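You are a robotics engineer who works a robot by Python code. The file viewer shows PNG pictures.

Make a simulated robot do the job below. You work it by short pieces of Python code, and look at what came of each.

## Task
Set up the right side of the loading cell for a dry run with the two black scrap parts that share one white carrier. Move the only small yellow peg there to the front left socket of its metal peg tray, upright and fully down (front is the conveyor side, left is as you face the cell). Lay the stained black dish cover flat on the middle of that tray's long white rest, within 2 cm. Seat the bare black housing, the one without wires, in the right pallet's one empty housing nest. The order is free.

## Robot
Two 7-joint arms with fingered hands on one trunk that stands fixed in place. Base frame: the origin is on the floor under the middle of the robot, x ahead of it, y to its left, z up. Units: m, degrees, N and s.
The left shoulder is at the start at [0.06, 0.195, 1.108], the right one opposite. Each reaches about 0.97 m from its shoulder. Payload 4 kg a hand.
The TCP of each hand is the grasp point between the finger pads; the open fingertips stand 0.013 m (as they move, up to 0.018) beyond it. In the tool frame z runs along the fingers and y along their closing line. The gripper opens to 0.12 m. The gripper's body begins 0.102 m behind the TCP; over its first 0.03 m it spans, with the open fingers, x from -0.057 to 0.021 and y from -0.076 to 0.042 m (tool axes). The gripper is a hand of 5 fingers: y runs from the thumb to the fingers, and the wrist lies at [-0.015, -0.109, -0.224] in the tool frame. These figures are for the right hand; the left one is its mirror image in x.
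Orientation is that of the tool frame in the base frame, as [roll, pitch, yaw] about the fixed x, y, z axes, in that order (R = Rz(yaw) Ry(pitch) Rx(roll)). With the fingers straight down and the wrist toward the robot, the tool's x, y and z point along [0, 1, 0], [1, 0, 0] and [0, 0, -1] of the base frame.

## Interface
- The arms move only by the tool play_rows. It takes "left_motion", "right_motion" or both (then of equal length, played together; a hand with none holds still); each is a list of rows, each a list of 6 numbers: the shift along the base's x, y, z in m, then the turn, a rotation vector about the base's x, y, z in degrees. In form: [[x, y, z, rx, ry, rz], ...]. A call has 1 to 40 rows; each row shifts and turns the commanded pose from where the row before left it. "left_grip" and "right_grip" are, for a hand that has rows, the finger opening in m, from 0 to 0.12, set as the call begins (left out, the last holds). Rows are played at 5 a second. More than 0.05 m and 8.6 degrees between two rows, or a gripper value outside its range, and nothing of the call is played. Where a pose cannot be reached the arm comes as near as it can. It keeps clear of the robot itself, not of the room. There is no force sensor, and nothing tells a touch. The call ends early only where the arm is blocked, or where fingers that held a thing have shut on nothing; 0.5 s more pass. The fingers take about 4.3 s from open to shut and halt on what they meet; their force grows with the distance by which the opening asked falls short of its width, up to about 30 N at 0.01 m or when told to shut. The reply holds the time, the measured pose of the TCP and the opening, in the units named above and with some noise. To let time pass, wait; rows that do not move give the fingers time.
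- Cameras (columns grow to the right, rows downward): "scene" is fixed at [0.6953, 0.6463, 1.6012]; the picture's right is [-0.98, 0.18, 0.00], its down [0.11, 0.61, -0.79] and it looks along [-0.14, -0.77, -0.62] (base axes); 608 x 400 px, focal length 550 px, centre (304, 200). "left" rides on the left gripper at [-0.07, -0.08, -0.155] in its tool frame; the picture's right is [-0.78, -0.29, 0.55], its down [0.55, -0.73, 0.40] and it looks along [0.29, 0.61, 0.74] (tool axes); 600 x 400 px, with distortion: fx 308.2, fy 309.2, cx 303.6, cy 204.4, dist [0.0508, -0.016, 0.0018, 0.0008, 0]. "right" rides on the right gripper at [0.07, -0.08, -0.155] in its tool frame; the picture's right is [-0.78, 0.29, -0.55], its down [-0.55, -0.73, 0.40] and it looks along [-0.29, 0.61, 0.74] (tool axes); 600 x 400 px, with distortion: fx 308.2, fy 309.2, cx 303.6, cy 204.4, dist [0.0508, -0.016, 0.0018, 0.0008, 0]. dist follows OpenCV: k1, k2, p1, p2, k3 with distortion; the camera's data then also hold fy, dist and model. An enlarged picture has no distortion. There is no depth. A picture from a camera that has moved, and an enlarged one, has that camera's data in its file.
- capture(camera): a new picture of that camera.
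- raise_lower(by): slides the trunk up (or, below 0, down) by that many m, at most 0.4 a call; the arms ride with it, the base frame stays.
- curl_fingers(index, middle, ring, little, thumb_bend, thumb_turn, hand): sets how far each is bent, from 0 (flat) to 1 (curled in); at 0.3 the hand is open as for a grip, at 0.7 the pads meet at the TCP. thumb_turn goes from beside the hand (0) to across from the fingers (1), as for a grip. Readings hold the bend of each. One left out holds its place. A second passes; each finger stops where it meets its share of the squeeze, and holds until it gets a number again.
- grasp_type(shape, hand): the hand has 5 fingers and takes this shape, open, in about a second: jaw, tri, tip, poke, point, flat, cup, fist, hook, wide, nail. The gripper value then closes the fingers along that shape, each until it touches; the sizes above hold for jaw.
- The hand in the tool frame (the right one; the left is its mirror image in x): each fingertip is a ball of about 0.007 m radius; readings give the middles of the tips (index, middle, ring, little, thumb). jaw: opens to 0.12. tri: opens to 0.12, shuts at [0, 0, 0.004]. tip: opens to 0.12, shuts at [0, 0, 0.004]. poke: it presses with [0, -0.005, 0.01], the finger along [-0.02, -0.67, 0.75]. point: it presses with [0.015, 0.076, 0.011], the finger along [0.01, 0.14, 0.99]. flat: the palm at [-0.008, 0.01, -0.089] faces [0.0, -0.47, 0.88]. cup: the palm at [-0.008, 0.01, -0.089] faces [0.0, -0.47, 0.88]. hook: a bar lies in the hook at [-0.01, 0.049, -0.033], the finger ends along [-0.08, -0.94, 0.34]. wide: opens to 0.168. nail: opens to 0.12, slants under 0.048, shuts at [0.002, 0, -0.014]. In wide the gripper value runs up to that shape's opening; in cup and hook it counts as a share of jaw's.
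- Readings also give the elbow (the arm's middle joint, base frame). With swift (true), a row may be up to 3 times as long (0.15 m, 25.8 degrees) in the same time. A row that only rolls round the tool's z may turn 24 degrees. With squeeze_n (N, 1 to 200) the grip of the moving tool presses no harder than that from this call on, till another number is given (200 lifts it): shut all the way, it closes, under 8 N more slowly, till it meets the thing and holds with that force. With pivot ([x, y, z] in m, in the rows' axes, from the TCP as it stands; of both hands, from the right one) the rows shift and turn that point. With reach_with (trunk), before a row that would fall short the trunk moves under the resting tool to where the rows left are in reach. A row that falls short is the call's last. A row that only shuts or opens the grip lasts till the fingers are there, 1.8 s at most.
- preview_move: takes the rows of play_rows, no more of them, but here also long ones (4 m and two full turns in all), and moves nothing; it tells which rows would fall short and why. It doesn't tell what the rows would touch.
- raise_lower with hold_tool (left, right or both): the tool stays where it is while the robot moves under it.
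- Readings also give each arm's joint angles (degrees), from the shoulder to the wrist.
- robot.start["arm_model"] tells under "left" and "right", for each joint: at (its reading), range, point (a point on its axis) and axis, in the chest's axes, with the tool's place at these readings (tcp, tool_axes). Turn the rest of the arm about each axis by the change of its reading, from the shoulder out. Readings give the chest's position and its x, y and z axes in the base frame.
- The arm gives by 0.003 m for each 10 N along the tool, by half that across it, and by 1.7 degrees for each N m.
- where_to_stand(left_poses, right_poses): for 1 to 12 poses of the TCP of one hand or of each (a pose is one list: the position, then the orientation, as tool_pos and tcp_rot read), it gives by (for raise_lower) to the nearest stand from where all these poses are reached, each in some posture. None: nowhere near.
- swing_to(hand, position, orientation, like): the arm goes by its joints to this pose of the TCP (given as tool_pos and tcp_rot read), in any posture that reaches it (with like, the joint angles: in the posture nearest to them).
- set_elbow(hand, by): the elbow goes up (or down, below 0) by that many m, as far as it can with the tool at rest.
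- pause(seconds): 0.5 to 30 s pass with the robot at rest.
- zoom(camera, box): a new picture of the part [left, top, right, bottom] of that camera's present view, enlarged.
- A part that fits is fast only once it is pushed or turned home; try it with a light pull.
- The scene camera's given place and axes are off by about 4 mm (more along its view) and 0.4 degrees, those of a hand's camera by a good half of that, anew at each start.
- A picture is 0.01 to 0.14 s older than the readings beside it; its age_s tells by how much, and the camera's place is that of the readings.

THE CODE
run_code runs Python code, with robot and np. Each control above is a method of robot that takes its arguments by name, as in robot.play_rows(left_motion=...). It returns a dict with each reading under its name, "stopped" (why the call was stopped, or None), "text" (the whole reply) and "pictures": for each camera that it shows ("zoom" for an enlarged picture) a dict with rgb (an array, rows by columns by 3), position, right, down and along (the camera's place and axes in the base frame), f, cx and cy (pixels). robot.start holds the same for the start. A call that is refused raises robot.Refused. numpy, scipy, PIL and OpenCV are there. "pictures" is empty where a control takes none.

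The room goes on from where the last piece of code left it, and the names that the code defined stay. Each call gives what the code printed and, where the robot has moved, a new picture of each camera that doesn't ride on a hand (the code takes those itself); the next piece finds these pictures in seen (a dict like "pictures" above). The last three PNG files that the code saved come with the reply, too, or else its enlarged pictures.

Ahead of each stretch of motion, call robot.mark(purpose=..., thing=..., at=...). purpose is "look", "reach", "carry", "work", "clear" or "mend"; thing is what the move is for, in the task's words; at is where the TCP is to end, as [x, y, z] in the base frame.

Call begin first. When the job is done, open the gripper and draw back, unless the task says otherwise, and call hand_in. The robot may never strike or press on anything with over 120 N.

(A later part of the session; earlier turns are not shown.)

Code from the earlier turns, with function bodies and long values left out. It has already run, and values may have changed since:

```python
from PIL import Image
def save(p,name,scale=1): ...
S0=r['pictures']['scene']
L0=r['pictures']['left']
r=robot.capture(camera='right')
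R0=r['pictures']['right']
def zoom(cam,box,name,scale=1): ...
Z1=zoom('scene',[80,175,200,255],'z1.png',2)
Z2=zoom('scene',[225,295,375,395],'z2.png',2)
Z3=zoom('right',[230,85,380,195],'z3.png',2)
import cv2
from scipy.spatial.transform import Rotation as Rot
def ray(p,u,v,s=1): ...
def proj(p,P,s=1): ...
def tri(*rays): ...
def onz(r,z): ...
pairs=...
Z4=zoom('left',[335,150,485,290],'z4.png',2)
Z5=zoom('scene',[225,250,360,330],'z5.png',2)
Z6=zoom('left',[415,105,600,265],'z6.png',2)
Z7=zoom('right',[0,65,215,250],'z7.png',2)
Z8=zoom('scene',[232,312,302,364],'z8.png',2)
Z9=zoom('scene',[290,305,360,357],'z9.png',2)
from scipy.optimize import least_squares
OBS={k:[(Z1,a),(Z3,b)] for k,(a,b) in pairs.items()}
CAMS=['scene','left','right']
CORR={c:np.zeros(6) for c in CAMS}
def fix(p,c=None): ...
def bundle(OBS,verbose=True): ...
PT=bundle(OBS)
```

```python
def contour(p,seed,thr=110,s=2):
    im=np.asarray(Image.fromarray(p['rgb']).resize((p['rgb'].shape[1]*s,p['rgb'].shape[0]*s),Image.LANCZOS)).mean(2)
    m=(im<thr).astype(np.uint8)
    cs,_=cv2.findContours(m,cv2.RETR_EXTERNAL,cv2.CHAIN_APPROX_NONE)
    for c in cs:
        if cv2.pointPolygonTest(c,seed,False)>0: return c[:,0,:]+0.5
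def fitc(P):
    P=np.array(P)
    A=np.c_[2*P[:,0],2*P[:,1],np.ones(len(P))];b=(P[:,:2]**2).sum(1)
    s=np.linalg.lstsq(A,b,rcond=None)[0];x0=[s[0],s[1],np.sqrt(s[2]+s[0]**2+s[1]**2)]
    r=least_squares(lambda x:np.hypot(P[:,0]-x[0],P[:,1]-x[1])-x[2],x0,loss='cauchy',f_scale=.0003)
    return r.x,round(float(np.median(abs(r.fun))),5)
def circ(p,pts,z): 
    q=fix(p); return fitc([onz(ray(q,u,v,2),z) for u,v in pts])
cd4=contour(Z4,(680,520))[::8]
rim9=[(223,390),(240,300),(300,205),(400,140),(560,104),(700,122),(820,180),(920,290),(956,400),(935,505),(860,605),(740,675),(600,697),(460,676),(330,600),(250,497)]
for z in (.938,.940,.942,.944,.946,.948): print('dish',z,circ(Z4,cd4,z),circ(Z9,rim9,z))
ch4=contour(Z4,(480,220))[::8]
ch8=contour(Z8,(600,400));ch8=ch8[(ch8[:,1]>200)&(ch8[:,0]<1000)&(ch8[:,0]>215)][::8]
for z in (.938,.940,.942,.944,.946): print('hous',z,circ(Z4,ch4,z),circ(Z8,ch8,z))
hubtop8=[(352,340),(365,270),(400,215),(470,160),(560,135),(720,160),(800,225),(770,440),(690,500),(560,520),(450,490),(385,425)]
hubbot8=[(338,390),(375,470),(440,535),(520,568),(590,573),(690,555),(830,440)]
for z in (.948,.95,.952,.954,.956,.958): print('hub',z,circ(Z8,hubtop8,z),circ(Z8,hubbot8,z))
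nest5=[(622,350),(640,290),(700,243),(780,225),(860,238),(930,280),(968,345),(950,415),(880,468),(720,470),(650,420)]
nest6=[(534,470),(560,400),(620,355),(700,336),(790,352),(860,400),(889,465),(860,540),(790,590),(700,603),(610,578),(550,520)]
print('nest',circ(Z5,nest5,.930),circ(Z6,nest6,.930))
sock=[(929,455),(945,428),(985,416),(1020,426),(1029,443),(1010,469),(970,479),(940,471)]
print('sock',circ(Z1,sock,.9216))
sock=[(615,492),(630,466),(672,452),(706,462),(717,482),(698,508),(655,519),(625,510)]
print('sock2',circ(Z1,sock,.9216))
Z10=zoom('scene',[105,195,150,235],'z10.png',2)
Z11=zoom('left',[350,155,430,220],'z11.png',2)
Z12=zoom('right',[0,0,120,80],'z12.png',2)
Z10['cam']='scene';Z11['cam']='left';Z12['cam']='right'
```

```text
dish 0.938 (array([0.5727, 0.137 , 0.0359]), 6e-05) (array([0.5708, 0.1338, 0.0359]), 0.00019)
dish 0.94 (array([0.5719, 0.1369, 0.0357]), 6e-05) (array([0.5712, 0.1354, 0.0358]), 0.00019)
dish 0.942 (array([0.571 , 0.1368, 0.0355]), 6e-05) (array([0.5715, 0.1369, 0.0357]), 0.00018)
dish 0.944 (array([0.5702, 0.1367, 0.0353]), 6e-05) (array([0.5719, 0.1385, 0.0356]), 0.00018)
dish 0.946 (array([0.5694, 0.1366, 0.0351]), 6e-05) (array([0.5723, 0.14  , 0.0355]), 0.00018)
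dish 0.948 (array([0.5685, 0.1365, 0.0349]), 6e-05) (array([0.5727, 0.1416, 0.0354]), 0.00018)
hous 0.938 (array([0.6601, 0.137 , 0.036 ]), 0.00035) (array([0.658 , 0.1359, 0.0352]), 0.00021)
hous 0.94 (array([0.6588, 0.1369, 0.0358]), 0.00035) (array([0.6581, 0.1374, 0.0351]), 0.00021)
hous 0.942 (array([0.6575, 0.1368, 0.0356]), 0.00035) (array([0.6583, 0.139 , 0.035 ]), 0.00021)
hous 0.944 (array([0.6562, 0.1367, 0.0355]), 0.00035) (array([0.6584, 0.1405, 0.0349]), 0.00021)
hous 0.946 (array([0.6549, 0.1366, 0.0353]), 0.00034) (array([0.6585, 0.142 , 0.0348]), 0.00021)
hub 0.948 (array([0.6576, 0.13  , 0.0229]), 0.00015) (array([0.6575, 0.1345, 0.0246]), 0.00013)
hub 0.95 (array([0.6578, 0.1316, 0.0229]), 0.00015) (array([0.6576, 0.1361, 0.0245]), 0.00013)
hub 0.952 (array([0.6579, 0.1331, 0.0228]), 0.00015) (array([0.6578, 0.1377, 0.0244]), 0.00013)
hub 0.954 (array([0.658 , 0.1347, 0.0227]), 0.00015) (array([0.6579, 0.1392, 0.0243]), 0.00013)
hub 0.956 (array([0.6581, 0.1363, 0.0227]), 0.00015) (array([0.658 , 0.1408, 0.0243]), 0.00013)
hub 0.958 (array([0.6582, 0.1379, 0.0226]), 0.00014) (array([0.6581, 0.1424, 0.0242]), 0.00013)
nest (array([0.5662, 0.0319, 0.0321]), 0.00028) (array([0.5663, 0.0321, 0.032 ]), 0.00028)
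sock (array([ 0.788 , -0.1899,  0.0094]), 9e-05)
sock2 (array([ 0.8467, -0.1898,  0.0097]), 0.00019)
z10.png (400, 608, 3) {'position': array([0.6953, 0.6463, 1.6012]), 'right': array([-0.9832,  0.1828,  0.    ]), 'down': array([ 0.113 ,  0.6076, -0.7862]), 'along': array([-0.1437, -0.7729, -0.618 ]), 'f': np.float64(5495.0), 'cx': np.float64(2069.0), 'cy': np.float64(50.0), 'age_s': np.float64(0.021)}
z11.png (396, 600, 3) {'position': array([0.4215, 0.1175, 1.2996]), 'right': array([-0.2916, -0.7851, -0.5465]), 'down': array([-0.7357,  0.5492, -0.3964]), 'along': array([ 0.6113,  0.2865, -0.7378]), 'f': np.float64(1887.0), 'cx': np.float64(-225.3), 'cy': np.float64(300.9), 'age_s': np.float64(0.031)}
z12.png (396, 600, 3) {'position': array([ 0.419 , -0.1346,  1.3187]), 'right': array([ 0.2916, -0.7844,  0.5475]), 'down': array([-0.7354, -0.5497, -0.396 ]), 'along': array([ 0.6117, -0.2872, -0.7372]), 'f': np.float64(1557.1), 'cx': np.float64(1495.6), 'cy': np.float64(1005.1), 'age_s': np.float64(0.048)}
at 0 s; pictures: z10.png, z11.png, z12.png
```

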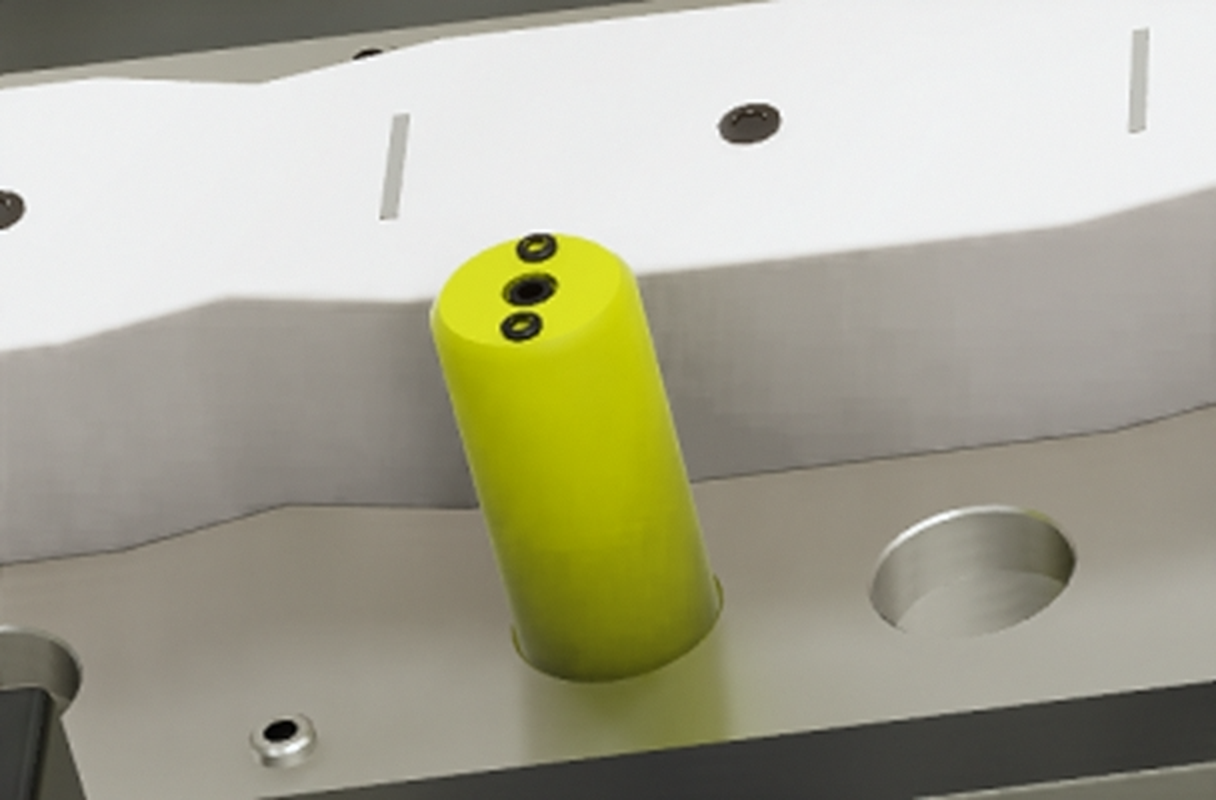

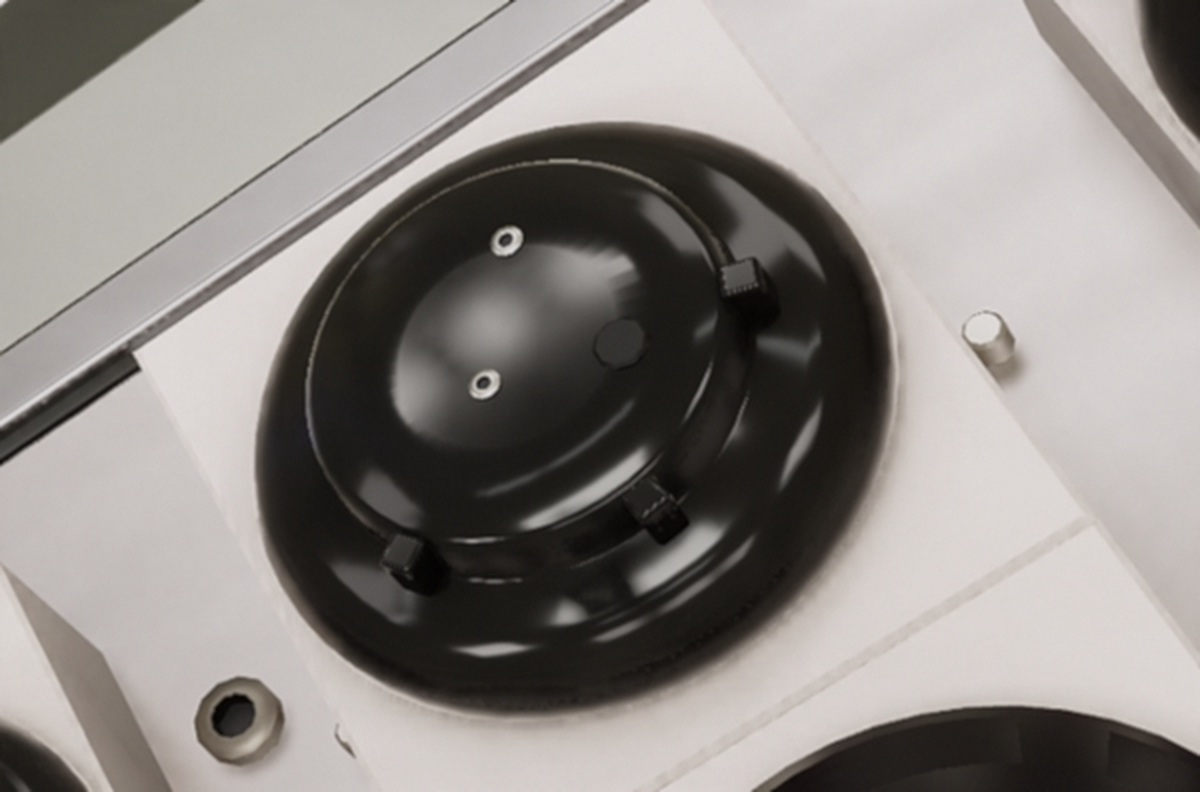

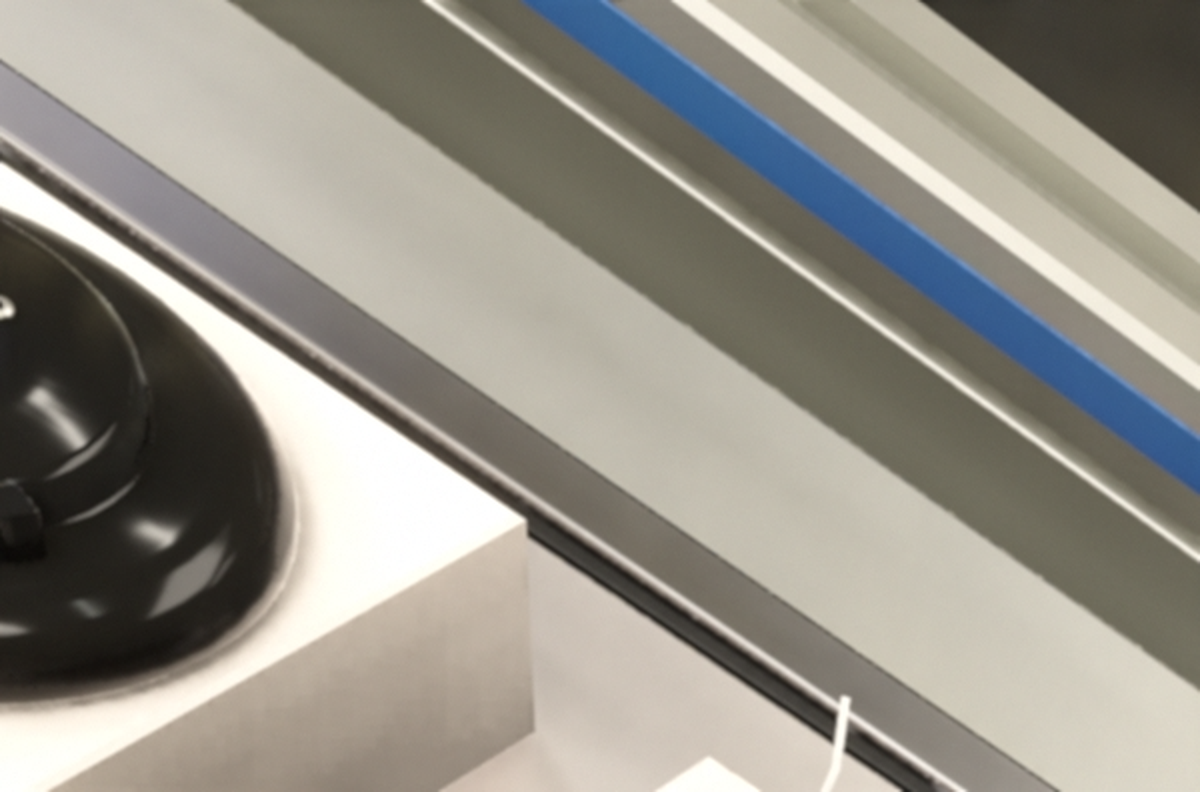

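```python
def envelope(p,pts,c,zs):
    q=fix(p);R=[ray(q,u,v,2) for u,v in pts]
    return np.array([np.percentile([np.linalg.norm(onz(r,z)[:2]-c) for r in R],3) for z in zs])
zs=np.arange(.934,.953,.001)
ch11=contour(Z11,(560,400),130)[::6]
ch8=contour(Z8,(600,400),150);ch8=ch8[(ch8[:,1]>160)&(ch8[:,0]<1000)&(ch8[:,0]>215)&(np.hypot((ch8[:,0]-597)/372,(ch8[:,1]-430)/320)<1.06)][::6]
ch8=np.r_[ch8,[(450,140),(500,122),(560,112),(610,113),(700,122),(760,143)]]
for c in ([.658,.1368],[.6578,.1366]):
    print(c);print(np.c_[zs,envelope(Z11,ch11,c,zs),envelope(Z8,ch8,c,zs)])
cd9=contour(Z9,(600,400),130);cd9=cd9[(cd9[:,1]>140)&(np.hypot((cd9[:,0]-590)/367,(cd9[:,1]-405)/300)<1.06)][::6]
cd9=np.r_[cd9,[(560,104),(500,110),(640,108)]]
print(np.c_[zs,envelope(Z9,cd9,[.5713,.1367],zs),envelope(Z4,cd4,[.5713,.1367],zs)])
Z13=zoom('scene',[90,0,330,215],'z13.png',2);Z13['cam']='scene'
Z14=zoom('right',[300,0,600,200],'z14.png',2);Z14['cam']='right'
```

```text
[0.658, 0.1368]
[[0.934  0.0324 0.0324]
 [0.935  0.033  0.0331]
 [0.936  0.0335 0.0337]
 [0.937  0.0339 0.0343]
 [0.938  0.0344 0.0347]
 [0.939  0.0348 0.035 ]
 [0.94   0.0352 0.0352]
 [0.941  0.0354 0.0352]
 [0.942  0.0354 0.035 ]
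 [0.943  0.0351 0.0347]
 [0.944  0.0346 0.0344]
 [0.945  0.0342 0.034 ]
 [0.946  0.0336 0.0335]
 [0.947  0.033  0.0329]
 [0.948  0.0323 0.0322]
 [0.949  0.0316 0.0315]
 [0.95   0.0309 0.0309]
 [0.951  0.0301 0.0302]
 [0.952  0.0293 0.0295]]
[0.6578, 0.1366]
[[0.934  0.0322 0.0326]
 [0.935  0.0327 0.0332]
 [0.936  0.0333 0.0338]
 [0.937  0.0338 0.0342]
 [0.938  0.0343 0.0346]
 [0.939  0.0347 0.0349]
 [0.94   0.035  0.0351]
 [0.941  0.0352 0.035 ]
 [0.942  0.0353 0.0348]
 [0.943  0.035  0.0345]
 [0.944  0.0347 0.0341]
 [0.945  0.0343 0.0337]
 [0.946  0.0338 0.0332]
 [0.947  0.0332 0.0327]
 [0.948  0.0325 0.0321]
 [0.949  0.0318 0.0314]
 [0.95   0.0311 0.0308]
 [0.951  0.0303 0.0301]
 [0.952  0.0296 0.0294]]
[[0.934  0.032  0.0333]
 [0.935  0.0325 0.0336]
 [0.936  0.033  0.0339]
 [0.937  0.0334 0.0342]
 [0.938  0.0336 0.0345]
 [0.939  0.0338 0.0349]
 [0.94   0.0341 0.0352]
 [0.941  0.0343 0.0353]
 [0.942  0.0345 0.0352]
 [0.943  0.0345 0.0347]
 [0.944  0.0338 0.0342]
 [0.945  0.0331 0.0337]
 [0.946  0.0324 0.0332]
 [0.947  0.0317 0.0326]
 [0.948  0.031  0.0321]
 [0.949  0.0304 0.0316]
 [0.95   0.0297 0.0311]
 [0.951  0.029  0.0306]
 [0.952  0.0284 0.0301]]
z13.png (400, 608, 3) {'position': array([0.6953, 0.6463, 1.6012]), 'right': array([-0.9832,  0.1828,  0.    ]), 'down': array([ 0.113 ,  0.6076, -0.7862]), 'along': array([-0.1437, -0.7729, -0.618 ]), 'f': np.float64(1022.3), 'cx': np.float64(478.9), 'cy': np.float64(372.1), 'age_s': np.float64(0.021)}
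z14.png (396, 600, 3) {'position': array([ 0.419 , -0.1346,  1.3187]), 'right': array([ 0.2916, -0.7844,  0.5475]), 'down': array([-0.7354, -0.5497, -0.396 ]), 'along': array([ 0.6117, -0.2872, -0.7372]), 'f': np.float64(621.5), 'cx': np.float64(14.7), 'cy': np.float64(404.5), 'age_s': np.float64(0.048)}
at 0 s; pictures: z13.png, z14.png
```

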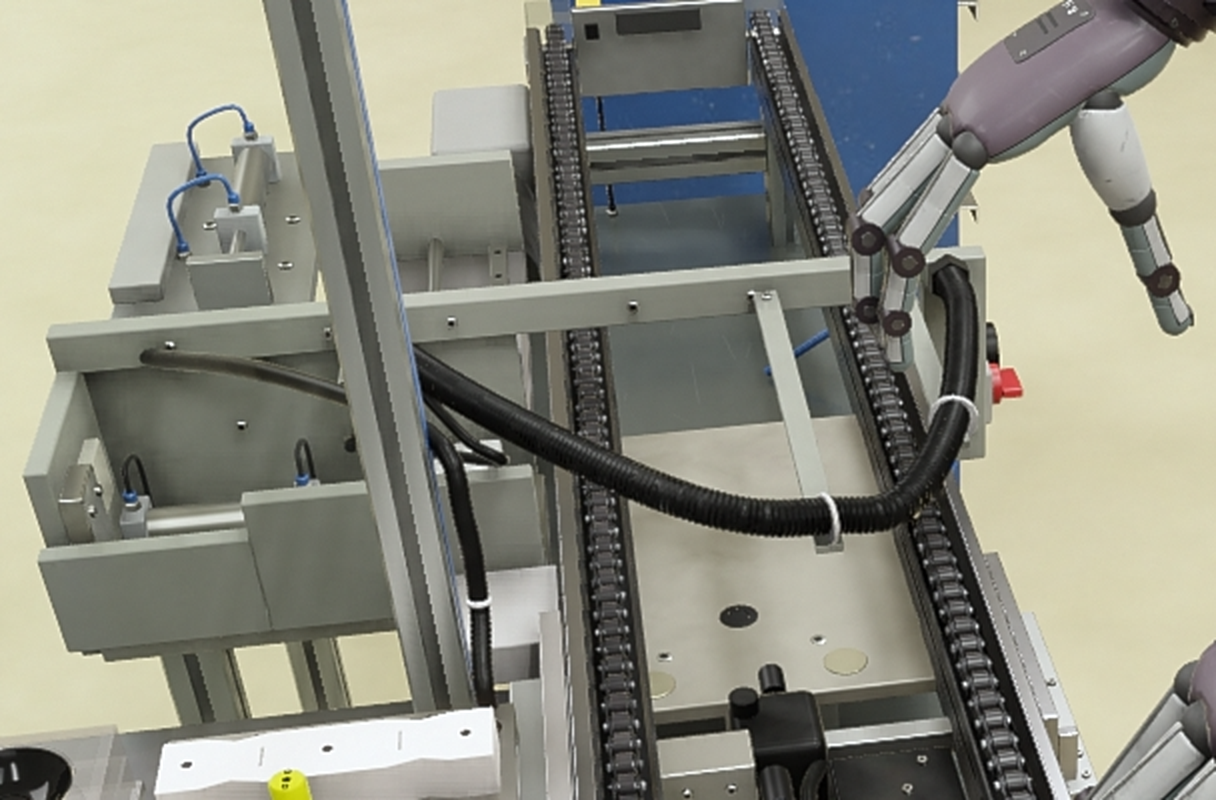

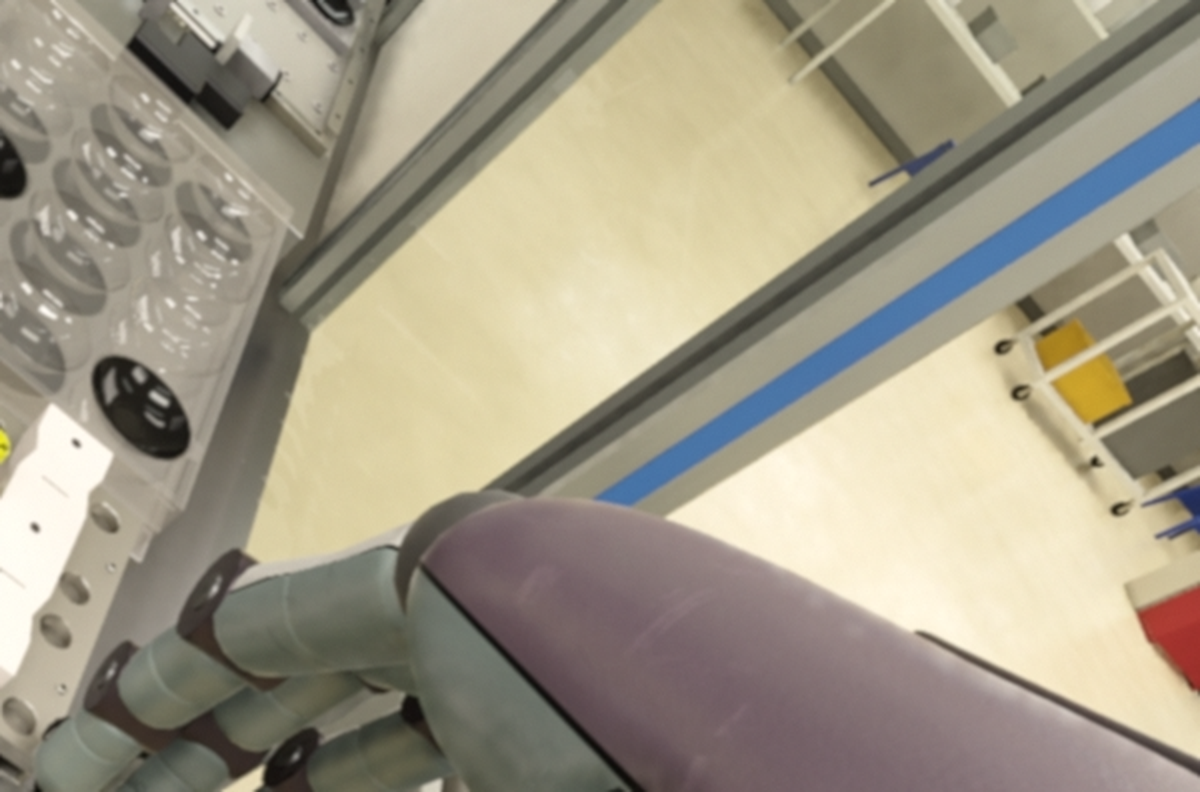

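```python
def vert(*rs):
    A=[];b=[]
    for o,d in rs:
        n=np.array([-d[1],d[0]]);n/=np.linalg.norm(n);A.append(n);b.append(n@o[:2])
    return np.linalg.lstsq(np.array(A),np.array(b),rcond=None)[0]
a=fix(Z13);b=fix(Z14)
print('post far-left',vert(ray(a,262,0,2),ray(a,413,710,2),ray(b,1160,0,2),ray(b,483,490,2)))
print('post near-left',vert(ray(a,335,0,2),ray(a,462,700,2),ray(b,1200,42,2),ray(b,530,497,2)))
a=fix(S0);b=fix(L0)
print('blue post',vert(ray(a,0,232,2),ray(a,226,798,2),ray(b,185,0,2),ray(b,500,270,2)))
print('black block', tri(ray(fix(Z1),186,662,2),ray(fix(Z3),362,0,2)), onz(ray(fix(Z1),200,545,2),.97))
print('sensor',tri(ray(fix(Z1),1098,692,2),ray(fix(Z7),963,269,2)))
print('hose tie',tri(ray(fix(Z13),830,500,2),ray(fix(R0),640,568,2)))
AM=robot.start['arm_model']
def fk(hand,q,chest=(0.0014,-0.0008,1.1073)):
    m=AM[hand];T=np.eye(4);pts=[]
    for i in range(7):
        p=np.array(m['point'][i]);a=np.array(m['axis'][i]);a/=np.linalg.norm(a)
        pts.append(T[:3,:3]@p+T[:3,3]+chest)
        R=Rot.from_rotvec(a*np.radians(q[i]-m['at'][i])).as_matrix()
        G=np.eye(4);G[:3,:3]=R;G[:3,3]=p-R@p;T=T@G
    return T[:3,:3]@np.array(m['tcp'])+T[:3,3]+chest, T[:3,:3]@np.array(m['tool_axes']).T, np.array(pts)
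p,R,pts=fk('right',AM['right']['at']);print(p,R,pts)
for q4 in (125,90,60,40,20,10,2):
    q=list(AM['right']['at']);q[3]=q4;pts=fk('right',q)[2];print(q4,np.linalg.norm(pts[5]-pts[1]))
R0m=np.array([[0,1,0],[1,0,0],[0,0,-1.]])
def ori(yaw=0,tilt=0,side=0):
    # tilt>0: fingers point forward
    return Rot.from_euler('z',yaw,degrees=True).as_matrix()@Rot.from_euler('y',-tilt,degrees=True).as_matrix()@Rot.from_euler('x',side,degrees=True).as_matrix()@R0m
def rpy(R): return Rot.from_matrix(R).as_euler('xyz',degrees=True)
def mat(r): return Rot.from_euler('xyz',r,degrees=True).as_matrix()
def pose(p,R): return [float(x) for x in list(p)+list(rpy(R))]
for P in ([pose([.88,-.19,.953],ori())],[pose([.88,-.19,1.0],ori())],[pose([.864,-.228,.975],ori())],[pose([.571,.137,.95],ori(90))],[pose([.571,.137,.95],ori(45))]):
    print(robot.where_to_stand(right_poses=P)['text'])
for P in ([pose([.658,.137,.95],ori(-90)),pose([.566,.032,.94],ori(-90))],[pose([.658,.137,.95],ori(-30)),pose([.566,.032,.94],ori(-30))]):
    print(robot.where_to_stand(left_poses=P)['text'])
```

```text
post far-left [ 0.8325 -0.3301]
post near-left [ 0.8024 -0.3293]
blue post [0.8447 0.2689]
black block (array([ 0.9242, -0.1307,  0.9425]), array([0.0001, 0.0001])) [ 0.9156 -0.1294  0.97  ]
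sensor (array([ 0.7658, -0.1033,  0.9324]), array([0.0003, 0.0003]))
hose tie (array([ 0.5858, -0.3124,  1.0134]), array([0.0027, 0.0027]))
[ 0.498 -0.206  1.164] [[-0.0003  1.      0.0009]
 [ 1.      0.0003  0.0001]
 [ 0.0001  0.0009 -1.    ]] [[ 0.0605 -0.1384  0.9515]
 [ 0.0604 -0.1954  1.1076]
 [ 0.0431 -0.2319  1.2053]
 [ 0.038  -0.3076  1.443 ]
 [ 0.1503 -0.2674  1.4405]
 [ 0.3892 -0.221   1.3876]
 [ 0.4314 -0.221   1.3317]]
125 0.4338683092048245
90 0.5854753264999526
60 0.6732077794572856
40 0.7066189324373111
20 0.7186700077458302
10 0.7165431617748316
2 0.7109320188218653
by: None
by: None
by: None
by: 0.0
by: 0.0
by: 0.0
by: 0.0
at 0 s; pictures: scene
```

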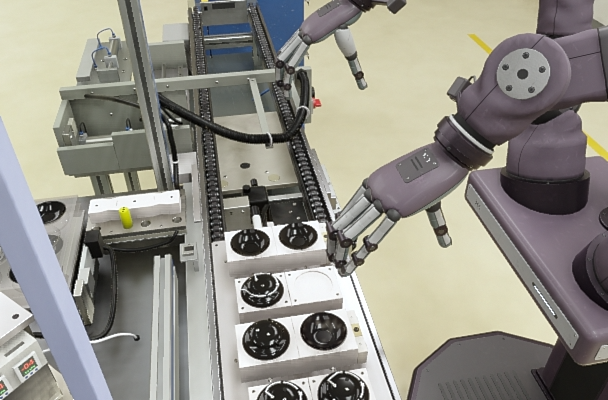

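```python
def ik(hand,p,R,q0,chest=(0.0014,-0.0008,1.1073),w=1e-5):
    lo,hi=np.array(AM[hand]['range']).T;q0=np.clip(np.array(q0,float),lo+.1,hi-.1)
    def f(q):
        a,B,_=fk(hand,q,chest);return np.r_[a-p,.2*Rot.from_matrix(B@R.T).as_rotvec(),w*(q-q0)]
    s=least_squares(f,q0,bounds=(lo,hi));return s.x,np.linalg.norm(s.fun[:6])
for t in (0,5,10,15,20,25):
    for p in ([.88,-.19,.953],[.88,-.19,.99],[.864,-.228,.97],[.856,-.228,.97]):
        q,e=ik('right',p,ori(0,t),AM['right']['at'])
        print(t,p,robot.where_to_stand(right_poses=[pose(p,ori(0,t))])['text'],np.round(q),round(e,4))
st=robot.start
def delta(p0,R0,p1,R1): return [float(x) for x in np.r_[np.array(p1)-p0,Rot.from_matrix(R1@R0.T).as_rotvec(degrees=True)]]
for t in (0,5,10,15):
    print(t,robot.preview_move(right_motion=[delta(np.array(st['right_tool_pos']),mat(st['right_tcp_rot']),[.88,-.19,.953],ori(0,t))])['text'])
```

```text
0 [0.88, -0.19, 0.953] by: None [  2.  71.  24.  36. -57.  46.  23.] 0.0
0 [0.88, -0.19, 0.99] by: None [  1.  71.  30.  30. -60.  52.  20.] 0.0
0 [0.864, -0.228, 0.97] by: None [  5.  63.  20.  46. -53.  43.  23.] 0.0
0 [0.856, -0.228, 0.97] by: None [  5.  60.  18.  51. -52.  40.  25.] 0.0
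5 [0.88, -0.19, 0.953] by: None [  1.  63.  14.  52. -57.  33.  33.] 0.0
5 [0.88, -0.19, 0.99] by: None [  1.  62.  16.  49. -55.  37.  30.] 0.0
5 [0.864, -0.228, 0.97] by: 0.0 [  4.  57.  13.  58. -55.  31.  31.] 0.0
5 [0.856, -0.228, 0.97] by: 0.0 [  4.  55.  12.  62. -55.  29.  33.] 0.0
10 [0.88, -0.19, 0.953] by: 0.0 [ -2.  59.   3.  62. -61.  20.  45.] 0.0
10 [0.88, -0.19, 0.99] by: 0.0 [ -1.  57.   7.  60. -59.  25.  40.] 0.0
10 [0.864, -0.228, 0.97] by: 0.0 [  1.  54.   3.  67. -59.  19.  42.] 0.0
10 [0.856, -0.228, 0.97] by: 0.0 [ -1.  52.   1.  71. -60.  17.  44.] 0.0
15 [0.88, -0.19, 0.953] by: 0.0 [-14.  59. -20.  68. -48.   6.  48.] 0.0
15 [0.88, -0.19, 0.99] by: 0.0 [ -9.  55. -10.  68. -59.  11.  51.] 0.0
15 [0.864, -0.228, 0.97] by: 0.0 [  8.  51.   8.  76. -98.  14.  75.] 0.0
15 [0.856, -0.228, 0.97] by: 0.0 [  12.   50.   14.   78. -104.   17.   77.] 0.0
20 [0.88, -0.19, 0.953] by: 0.0 [-22.  62. -33.  70. -27.  -3.  37.] 0.0
20 [0.88, -0.19, 0.99] by: 0.0 [-21.  58. -31.  71. -34.  -0.  41.] 0.0
20 [0.864, -0.228, 0.97] by: 0.0 [-19.  56. -30.  75. -28.  -4.  32.] 0.0
20 [0.856, -0.228, 0.97] by: 0.0 [-20.  55. -31.  77. -26.  -5.  31.] 0.0
25 [0.88, -0.19, 0.953] by: 0.0 [-25.  64. -38.  72. -12. -10.  27.] 0.0
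25 [0.88, -0.19, 0.99] by: 0.0 [-26.  60. -38.  73. -18.  -7.  30.] 0.0
25 [0.864, -0.228, 0.97] by: 0.0 [-22.  57. -34.  77. -15. -11.  22.] 0.0
25 [0.856, -0.228, 0.97] by: 0.0 [-22.  56. -35.  79. -13. -12.  21.] 0.0
0 every row is in reach
right fingertips at the last pose, as now bent (base frame): [[0.945, -0.184, 0.949], [0.946, -0.201, 0.949], [0.946, -0.218, 0.954], [0.947, -0.233, 0.972], [0.811, -0.19, 0.951]]
5 every row is in reach
right fingertips at the last pose, as now bent (base frame): [[0.946, -0.184, 0.954], [0.946, -0.201, 0.954], [0.946, -0.218, 0.96], [0.946, -0.233, 0.978], [0.812, -0.19, 0.945]]
10 every row is in reach
right fingertips at the last pose, as now bent (base frame): [[0.945, -0.184, 0.96], [0.945, -0.201, 0.96], [0.945, -0.218, 0.965], [0.943, -0.233, 0.983], [0.813, -0.19, 0.94]]
15 every row is in reach
right fingertips at the last pose, as now bent (base frame): [[0.944, -0.184, 0.966], [0.944, -0.201, 0.966], [0.944, -0.218, 0.971], [0.94, -0.233, 0.989], [0.814, -0.19, 0.934]]
at 0 s; pictures: scene
```

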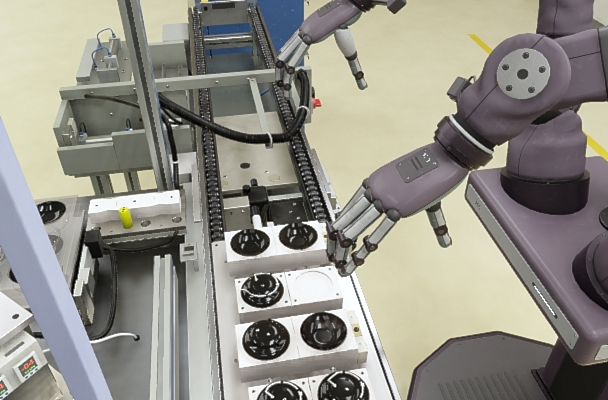

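```python
from scipy.spatial.transform import Slerp
from scipy.interpolate import BSpline
def read(hand,n=6):
    rs=[robot.capture(camera='scene') for _ in range(n)]
    p=np.mean([r[hand+'_tool_pos'] for r in rs],0)
    R=Rot.from_euler('xyz',[r[hand+'_tcp_rot'] for r in rs],degrees=True).mean().as_matrix()
    tips=np.mean([r[hand+'_fingertips'] for r in rs],0)
    return dict(p=p,R=R,tips=tips,tipsb=p+tips@R.T,w=np.mean([r[hand+'_gripper_width'] for r in rs]),r=rs[-1],sd=np.std([r[hand+'_tool_pos'] for r in rs],0))
def show(hand,n=6):
    s=read(hand,n);r=s['r']
    print(hand,'p',s['p'],'rpy',rpy(s['R']).round(2),'w',round(s['w'],4),'sd',s['sd'],'t',r['time_s'])
    print(np.c_[s['tips'],s['tipsb']]);print(r[hand+'_bend'],r[hand+'_joint angles'],r[hand+'_elbow'],r['chest position'])
    return s
CMD={}
for h in ('left','right'):
    s=show(h,10);CMD[h]=[s['p'].copy(),s['R'].copy()]
def plan(hand,ctrl,R1=None,step=.04,deg=7,rot_span=(0,1),nmin=1):
    p0,Ra=CMD[hand];R1=Ra if R1 is None else R1
    C=np.array([p0]+[np.array(c,float) for c in ctrl]);k=min(2,len(C)-1)
    t=np.r_[[0]*k,np.linspace(0,1,len(C)-k+1),[1]*k];P=BSpline(t,C,k)(np.linspace(0,1,400))
    L=np.r_[0,np.cumsum(np.linalg.norm(np.diff(P,axis=0),axis=1))]+np.linspace(0,1e-9,400)
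    sl=Slerp([0,1],Rot.from_matrix([Ra,R1]))
    for n in range(nmin,41):
        u=np.linspace(0,1,n+1);e=.25*u+.75*(3*u**2-2*u**3)
        Q=np.stack([np.interp(e*L[-1],L,P[:,i]) for i in range(3)],1)
        Rs=sl(np.clip((e-rot_span[0])/(rot_span[1]-rot_span[0]),0,1)).as_matrix()
        rows=np.array([delta(Q[i],Rs[i],Q[i+1],Rs[i+1]) for i in range(n)])
        if np.linalg.norm(rows[:,:3],axis=1).max()<=step and np.linalg.norm(rows[:,3:],axis=1).max()<=deg: break
    return rows
def play(hand,rows,grip=None,**kw):
    rows=np.array(rows,float);a={hand+'_motion':rows.tolist()};a.update(kw)
    if grip is not None:a[hand+'_grip']=grip
    r=robot.play_rows(**a)
    for x in rows:
        CMD[hand][0]=CMD[hand][0]+x[:3];CMD[hand][1]=Rot.from_rotvec(x[3:],degrees=True).as_matrix()@CMD[hand][1]
    print('rows',len(rows),'stopped',r['stopped'],'cmd',CMD[hand][0],'at',r[hand+'_tool_pos'],r[hand+'_tcp_rot'],r[hand+'_gripper_width'])
    if r['stopped']: print(r['text'])
    return r
print('rest side',onz(ray(fix(Z10),850,251,2),.948),onz(ray(fix(Z10),400,301,2),.948))
rows=plan('right',[[.80,-.187,1.13],[.879,-.187,1.0]],ori())
print(robot.preview_move(right_motion=rows.tolist())['text'])
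robot.mark(purpose='reach',thing='small yellow peg',at=[.879,-.187,1.0])
r=robot.grasp_type(shape='tri',hand='right');print(r['right_fingertips'],r['right_bend'])
play('right',rows,grip=.045)
s=show('right')
R1=robot.capture(camera='right')['pictures']['right'];R1['cam']='right';save(R1,'r1.png',2)
Z15=zoom('scene',[50,130,230,250],'z15.png',2);Z15['cam']='scene'
```

```text
Traceback (most recent call last):
  File "code10", line 17, in <module>
    s=show(h,10);CMD[h]=[s['p'].copy(),s['R'].copy()]
  File "code10", line 11, in show
    s=read(hand,n);r=s['r']
  File "code10", line 6, in read
    p=np.mean([r[hand+'_tool_pos'] for r in rs],0)
               ~^^^^^^^^^^^^^^^^^^
KeyError: 'left_tool_pos'
at 0 s; pictures: none, as the robot has not moved
```

```python
r=robot.capture(camera='right');print(r.keys(),r['text'])
for i in range(4):
    p=robot.capture(camera='right')['pictures']['right'];print(p['position'],p['along'])
r=robot.preview_move(right_motion=[[0,0,0,0,0,0]]);print(r)
```

```text
dict_keys(['stopped', 'text', 'taken', 'pictures']) taken
[ 0.419  -0.1346  1.3187] [ 0.6117 -0.2872 -0.7372]
[ 0.419  -0.1346  1.3187] [ 0.6117 -0.2872 -0.7372]
[ 0.419  -0.1346  1.3187] [ 0.6117 -0.2872 -0.7372]
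[ 0.419  -0.1346  1.3187] [ 0.6117 -0.2872 -0.7372]
{'stopped': None, 'text': 'every row is in reach\nright fingertips at the last pose, as now bent (base frame): [[0.565, -0.199, 1.159], [0.565, -0.216, 1.159], [0.566, -0.233, 1.164], [0.567, -0.248, 1.182], [0.431, -0.205, 1.162]]', 'every row is in reach': '', 'right fingertips at the last pose, as now bent (base frame)': [[0.565, -0.199, 1.159], [0.565, -0.216, 1.159], [0.566, -0.233, 1.164], [0.567, -0.248, 1.182], [0.431, -0.205, 1.162]], 'pictures': {}}
at 0 s; pictures: scene
```

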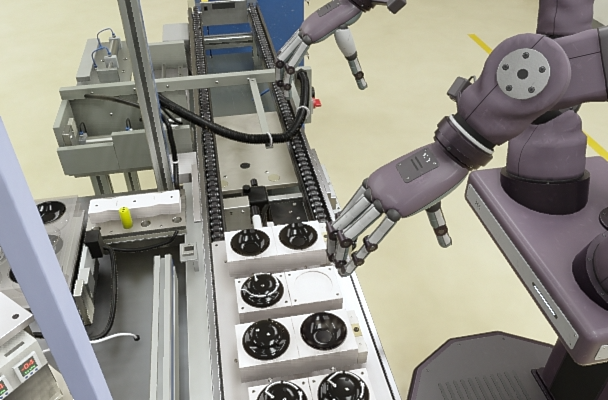

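```python
LOG=[robot.start]
def show(hand,r=None):
    r=LOG[-1] if r is None else r
    p=np.array(r[hand+'_tool_pos']);R=mat(r[hand+'_tcp_rot']);t=np.array(r[hand+'_fingertips'])
    print(hand,p,r[hand+'_tcp_rot'],'w',r[hand+'_gripper_width'],'t',r['time_s'])
    print(np.c_[t,p+t@R.T]);print(r[hand+'_bend'],r[hand+'_joint angles'],r[hand+'_elbow'],r['chest position'])
CMD={h:[np.array(st[h+'_tool_pos']),R0m.copy()] for h in ('left','right')}
def plan(hand,ctrl,R1=None,step=.04,deg=7,rot_span=(0,1),nmin=1):
    p0,Ra=CMD[hand];R1=Ra if R1 is None else R1
    C=np.array([p0]+[np.array(c,float) for c in ctrl]);k=min(2,len(C)-1)
    t=np.r_[[0]*k,np.linspace(0,1,len(C)-k+1),[1]*k];P=BSpline(t,C,k)(np.linspace(0,1,400))
    L=np.r_[0,np.cumsum(np.linalg.norm(np.diff(P,axis=0),axis=1))]+np.linspace(0,1e-9,400)
    sl=Slerp([0,1],Rot.from_matrix([Ra,R1]))
    for n in range(nmin,41):
        u=np.linspace(0,1,n+1);e=.25*u+.75*(3*u**2-2*u**3)
        Q=np.stack([np.interp(e*L[-1],L,P[:,i]) for i in range(3)],1)
        Rs=sl(np.clip((e-rot_span[0])/(rot_span[1]-rot_span[0]),0,1)).as_matrix()
        rows=np.array([delta(Q[i],Rs[i],Q[i+1],Rs[i+1]) for i in range(n)])
        if np.linalg.norm(rows[:,:3],axis=1).max()<=step and np.linalg.norm(rows[:,3:],axis=1).max()<=deg: break
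    return rows
def play(hand,rows,grip=None,**kw):
    rows=np.array(rows,float);a={hand+'_motion':rows.tolist()};a.update(kw)
    if grip is not None:a[hand+'_grip']=grip
    r=robot.play_rows(**a);LOG.append(r)
    for x in rows:
        CMD[hand][0]=CMD[hand][0]+x[:3];CMD[hand][1]=Rot.from_rotvec(x[3:],degrees=True).as_matrix()@CMD[hand][1]
    print('rows',len(rows),'stopped',r['stopped'],'cmd',CMD[hand][0],'at',r[hand+'_tool_pos'],r[hand+'_tcp_rot'],r[hand+'_gripper_width'])
    if r['stopped']: print(r['text'])
    return r
def cap(cam,name):
    p=robot.capture(camera=cam)['pictures'][cam];p['cam']=cam;p['rd']=LOG[-1];save(p,name,2);return p
def zoom(cam,box,name,scale=2):
    p=robot.zoom(camera=cam,box=[int(round(b)) for b in box])['pictures']['zoom'];p['cam']=cam;p['rd']=LOG[-1];save(p,name,scale);return p
def zat(cam,P,w,name):
    p=robot.capture(camera=cam)['pictures'][cam];p['cam']=cam;u,v=proj(fix(p),P);h=w*2/3;W=p['rgb'].shape[1]
    u=np.clip(u,w/2,W-w/2);v=np.clip(v,h/2,400-h/2)
    return zoom(cam,[u-w/2,v-h/2,u+w/2,v+h/2],name)
print('rest side',onz(ray(fix(Z10),850,251,2),.948),onz(ray(fix(Z10),400,301,2),.948))
rows=plan('right',[[.80,-.187,1.13],[.879,-.187,1.0]],ori())
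print(robot.preview_move(right_motion=rows.tolist())['text'])
robot.mark(purpose='reach',thing='small yellow peg',at=[.879,-.187,1.0])
r=robot.grasp_type(shape='tri',hand='right');LOG.append(r);show('right')
play('right',rows,grip=.045)
show('right')
R1=cap('right','r1.png')
Z15=zoom('scene',[50,130,230,250],'z15.png')
```

```text
rest side [ 0.8542 -0.2073  0.948 ] [ 0.8956 -0.2077  0.948 ]
every row is in reach
right fingertips at the last pose, as now bent (base frame): [[0.944, -0.181, 0.995], [0.944, -0.198, 0.995], [0.945, -0.215, 1.0], [0.946, -0.23, 1.018], [0.81, -0.187, 0.998]]
right [ 0.4991 -0.2049  1.164 ] [-179.9, -0.1, 90.0] w 0.1202 t 0.9
[[ 0.008   0.0668  0.0057  0.5659 -0.1969  1.1582]
 [-0.0097  0.0667  0.005   0.5658 -0.2146  1.1589]
 [-0.0233 -0.0116 -0.0591  0.4876 -0.2283  1.2231]
 [-0.0374 -0.0113 -0.0671  0.4879 -0.2424  1.2311]
 [ 0.     -0.0675  0.0007  0.4316 -0.2049  1.1634]]
[0.3, 0.3, 0.92, 0.93, 0.3, 0.97] [-2.5, -9.3, 16.3, 125.2, -41.1, 39.4, 39.3] [0.0392, -0.3082, 1.445] [0.0012, -0.0008, 1.1073]
rows 15 stopped None cmd [ 0.879 -0.187  1.   ] at [0.8768, -0.1882, 1.0002] [-179.9, -0.1, 90.0] 0.0448
right [ 0.8768 -0.1882  1.0002] [-179.9, -0.1, 90.0] w 0.0448 t 5.2
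[[ 0.0087  0.0288  0.0057  0.9056 -0.1795  0.9945]
 [-0.0093  0.0295  0.0058  0.9063 -0.1975  0.9943]
 [-0.0242 -0.0096 -0.0663  0.8673 -0.2125  1.0665]
 [-0.0372 -0.0104 -0.0736  0.8665 -0.2255  1.0738]
 [ 0.0006 -0.0302  0.0043  0.8466 -0.1876  0.996 ]]
[0.55, 0.55, 0.95, 0.96, 0.55, 1.0] [-1.2, 68.4, 21.8, 31.9, -51.2, 51.0, 18.9] [0.4021, -0.2076, 1.2073] [0.003, 0.0006, 1.1074]
at 5 s; pictures: scene, r1.png, z15.png
```

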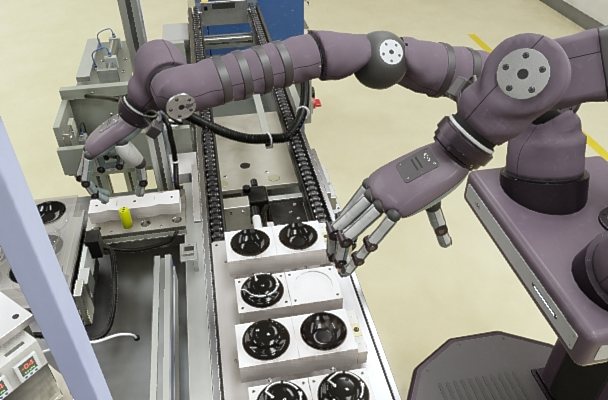

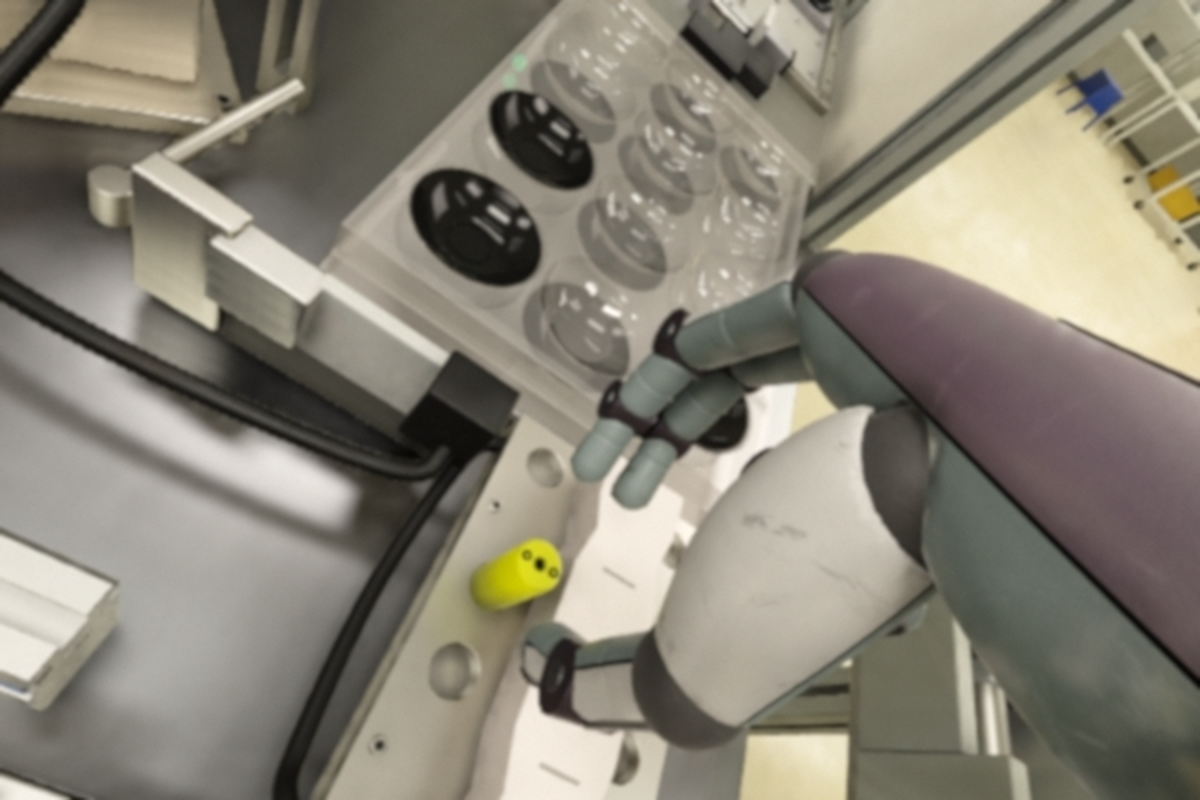

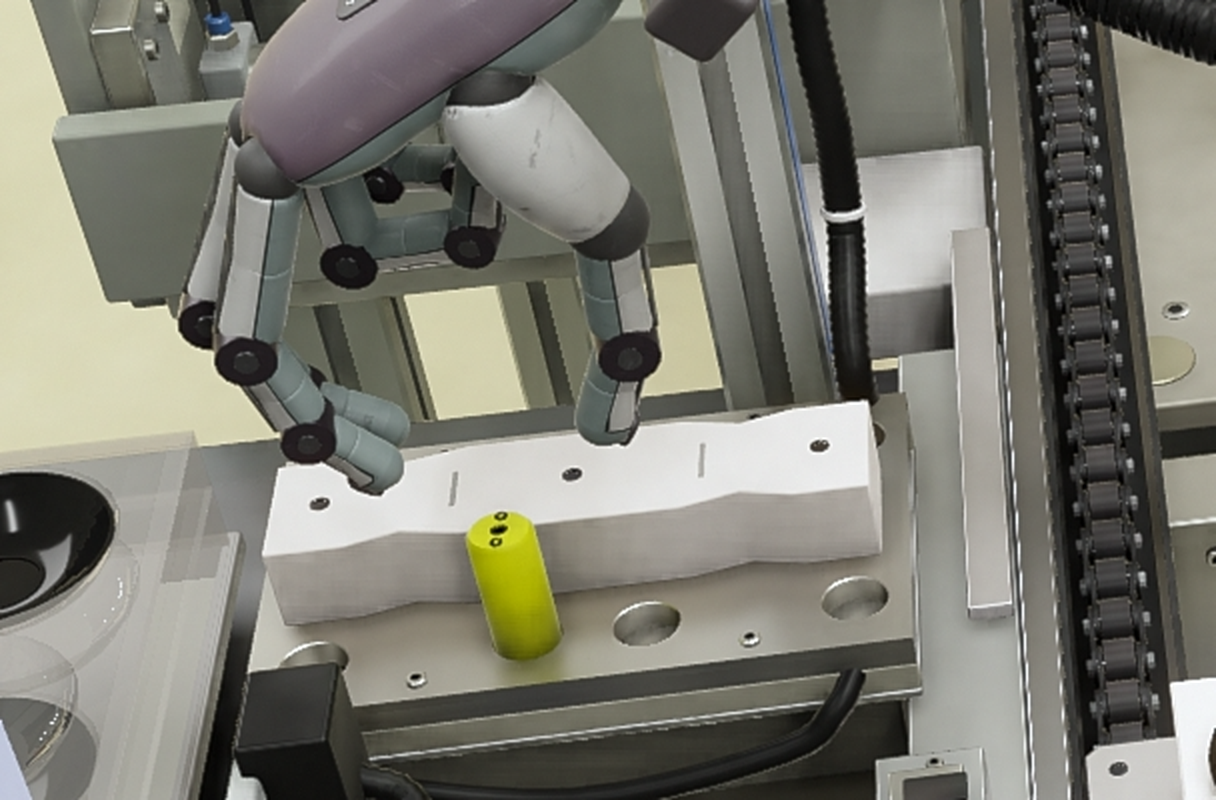

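```python
from PIL import ImageDraw
def overlay(p,name,balls=(),pts=(),circles=()):
    q=fix(p);im=Image.fromarray(p['rgb']).resize((p['rgb'].shape[1]*2,p['rgb'].shape[0]*2),Image.LANCZOS);d=ImageDraw.Draw(im)
    for P in balls:
        u,v=proj(q,P,2);rr=2*q['f']*.007/((P-q['position'])@q['along']);d.ellipse([u-rr,v-rr,u+rr,v+rr],outline='red')
    for P in pts:
        u,v=proj(q,P,2);d.line([u-8,v,u+8,v],fill='red');d.line([u,v-8,u,v+8],fill='red')
    for c,rr in circles:
        a=np.linspace(0,2*np.pi,60);uv=proj(q,np.array(c)+rr*np.c_[np.cos(a),np.sin(a),0*a],2);d.line([tuple(x) for x in uv],fill='cyan')
    im.save(name)
def tipsb(hand,r=None):
    r=LOG[-1] if r is None else r
    return np.array(r[hand+'_tool_pos'])+np.array(r[hand+'_fingertips'])@mat(r[hand+'_tcp_rot']).T
print(R1['position'],R1['position']-np.array(LOG[-1]['right_tool_pos']),R1['along'])
Z16=zoom('right',[150,205,400,390],'z16.png')
overlay(Z16,'z16.png',tipsb('right')[[0,1,4]],[PT[k] for k in ('pegtop','screwF','screwB','sock2')])
Z17=zoom('scene',[85,170,175,235],'z17.png')
overlay(Z17,'z17.png',tipsb('right')[[0,1,4]],[PT[k] for k in ('pegtop','screwF','screwB','sock2')])
```

```text
[ 0.7957 -0.118   1.1555] [-0.0811  0.0702  0.1553] [ 0.6102 -0.2863 -0.7387]
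at 5 s; pictures: z16.png, z17.png
```

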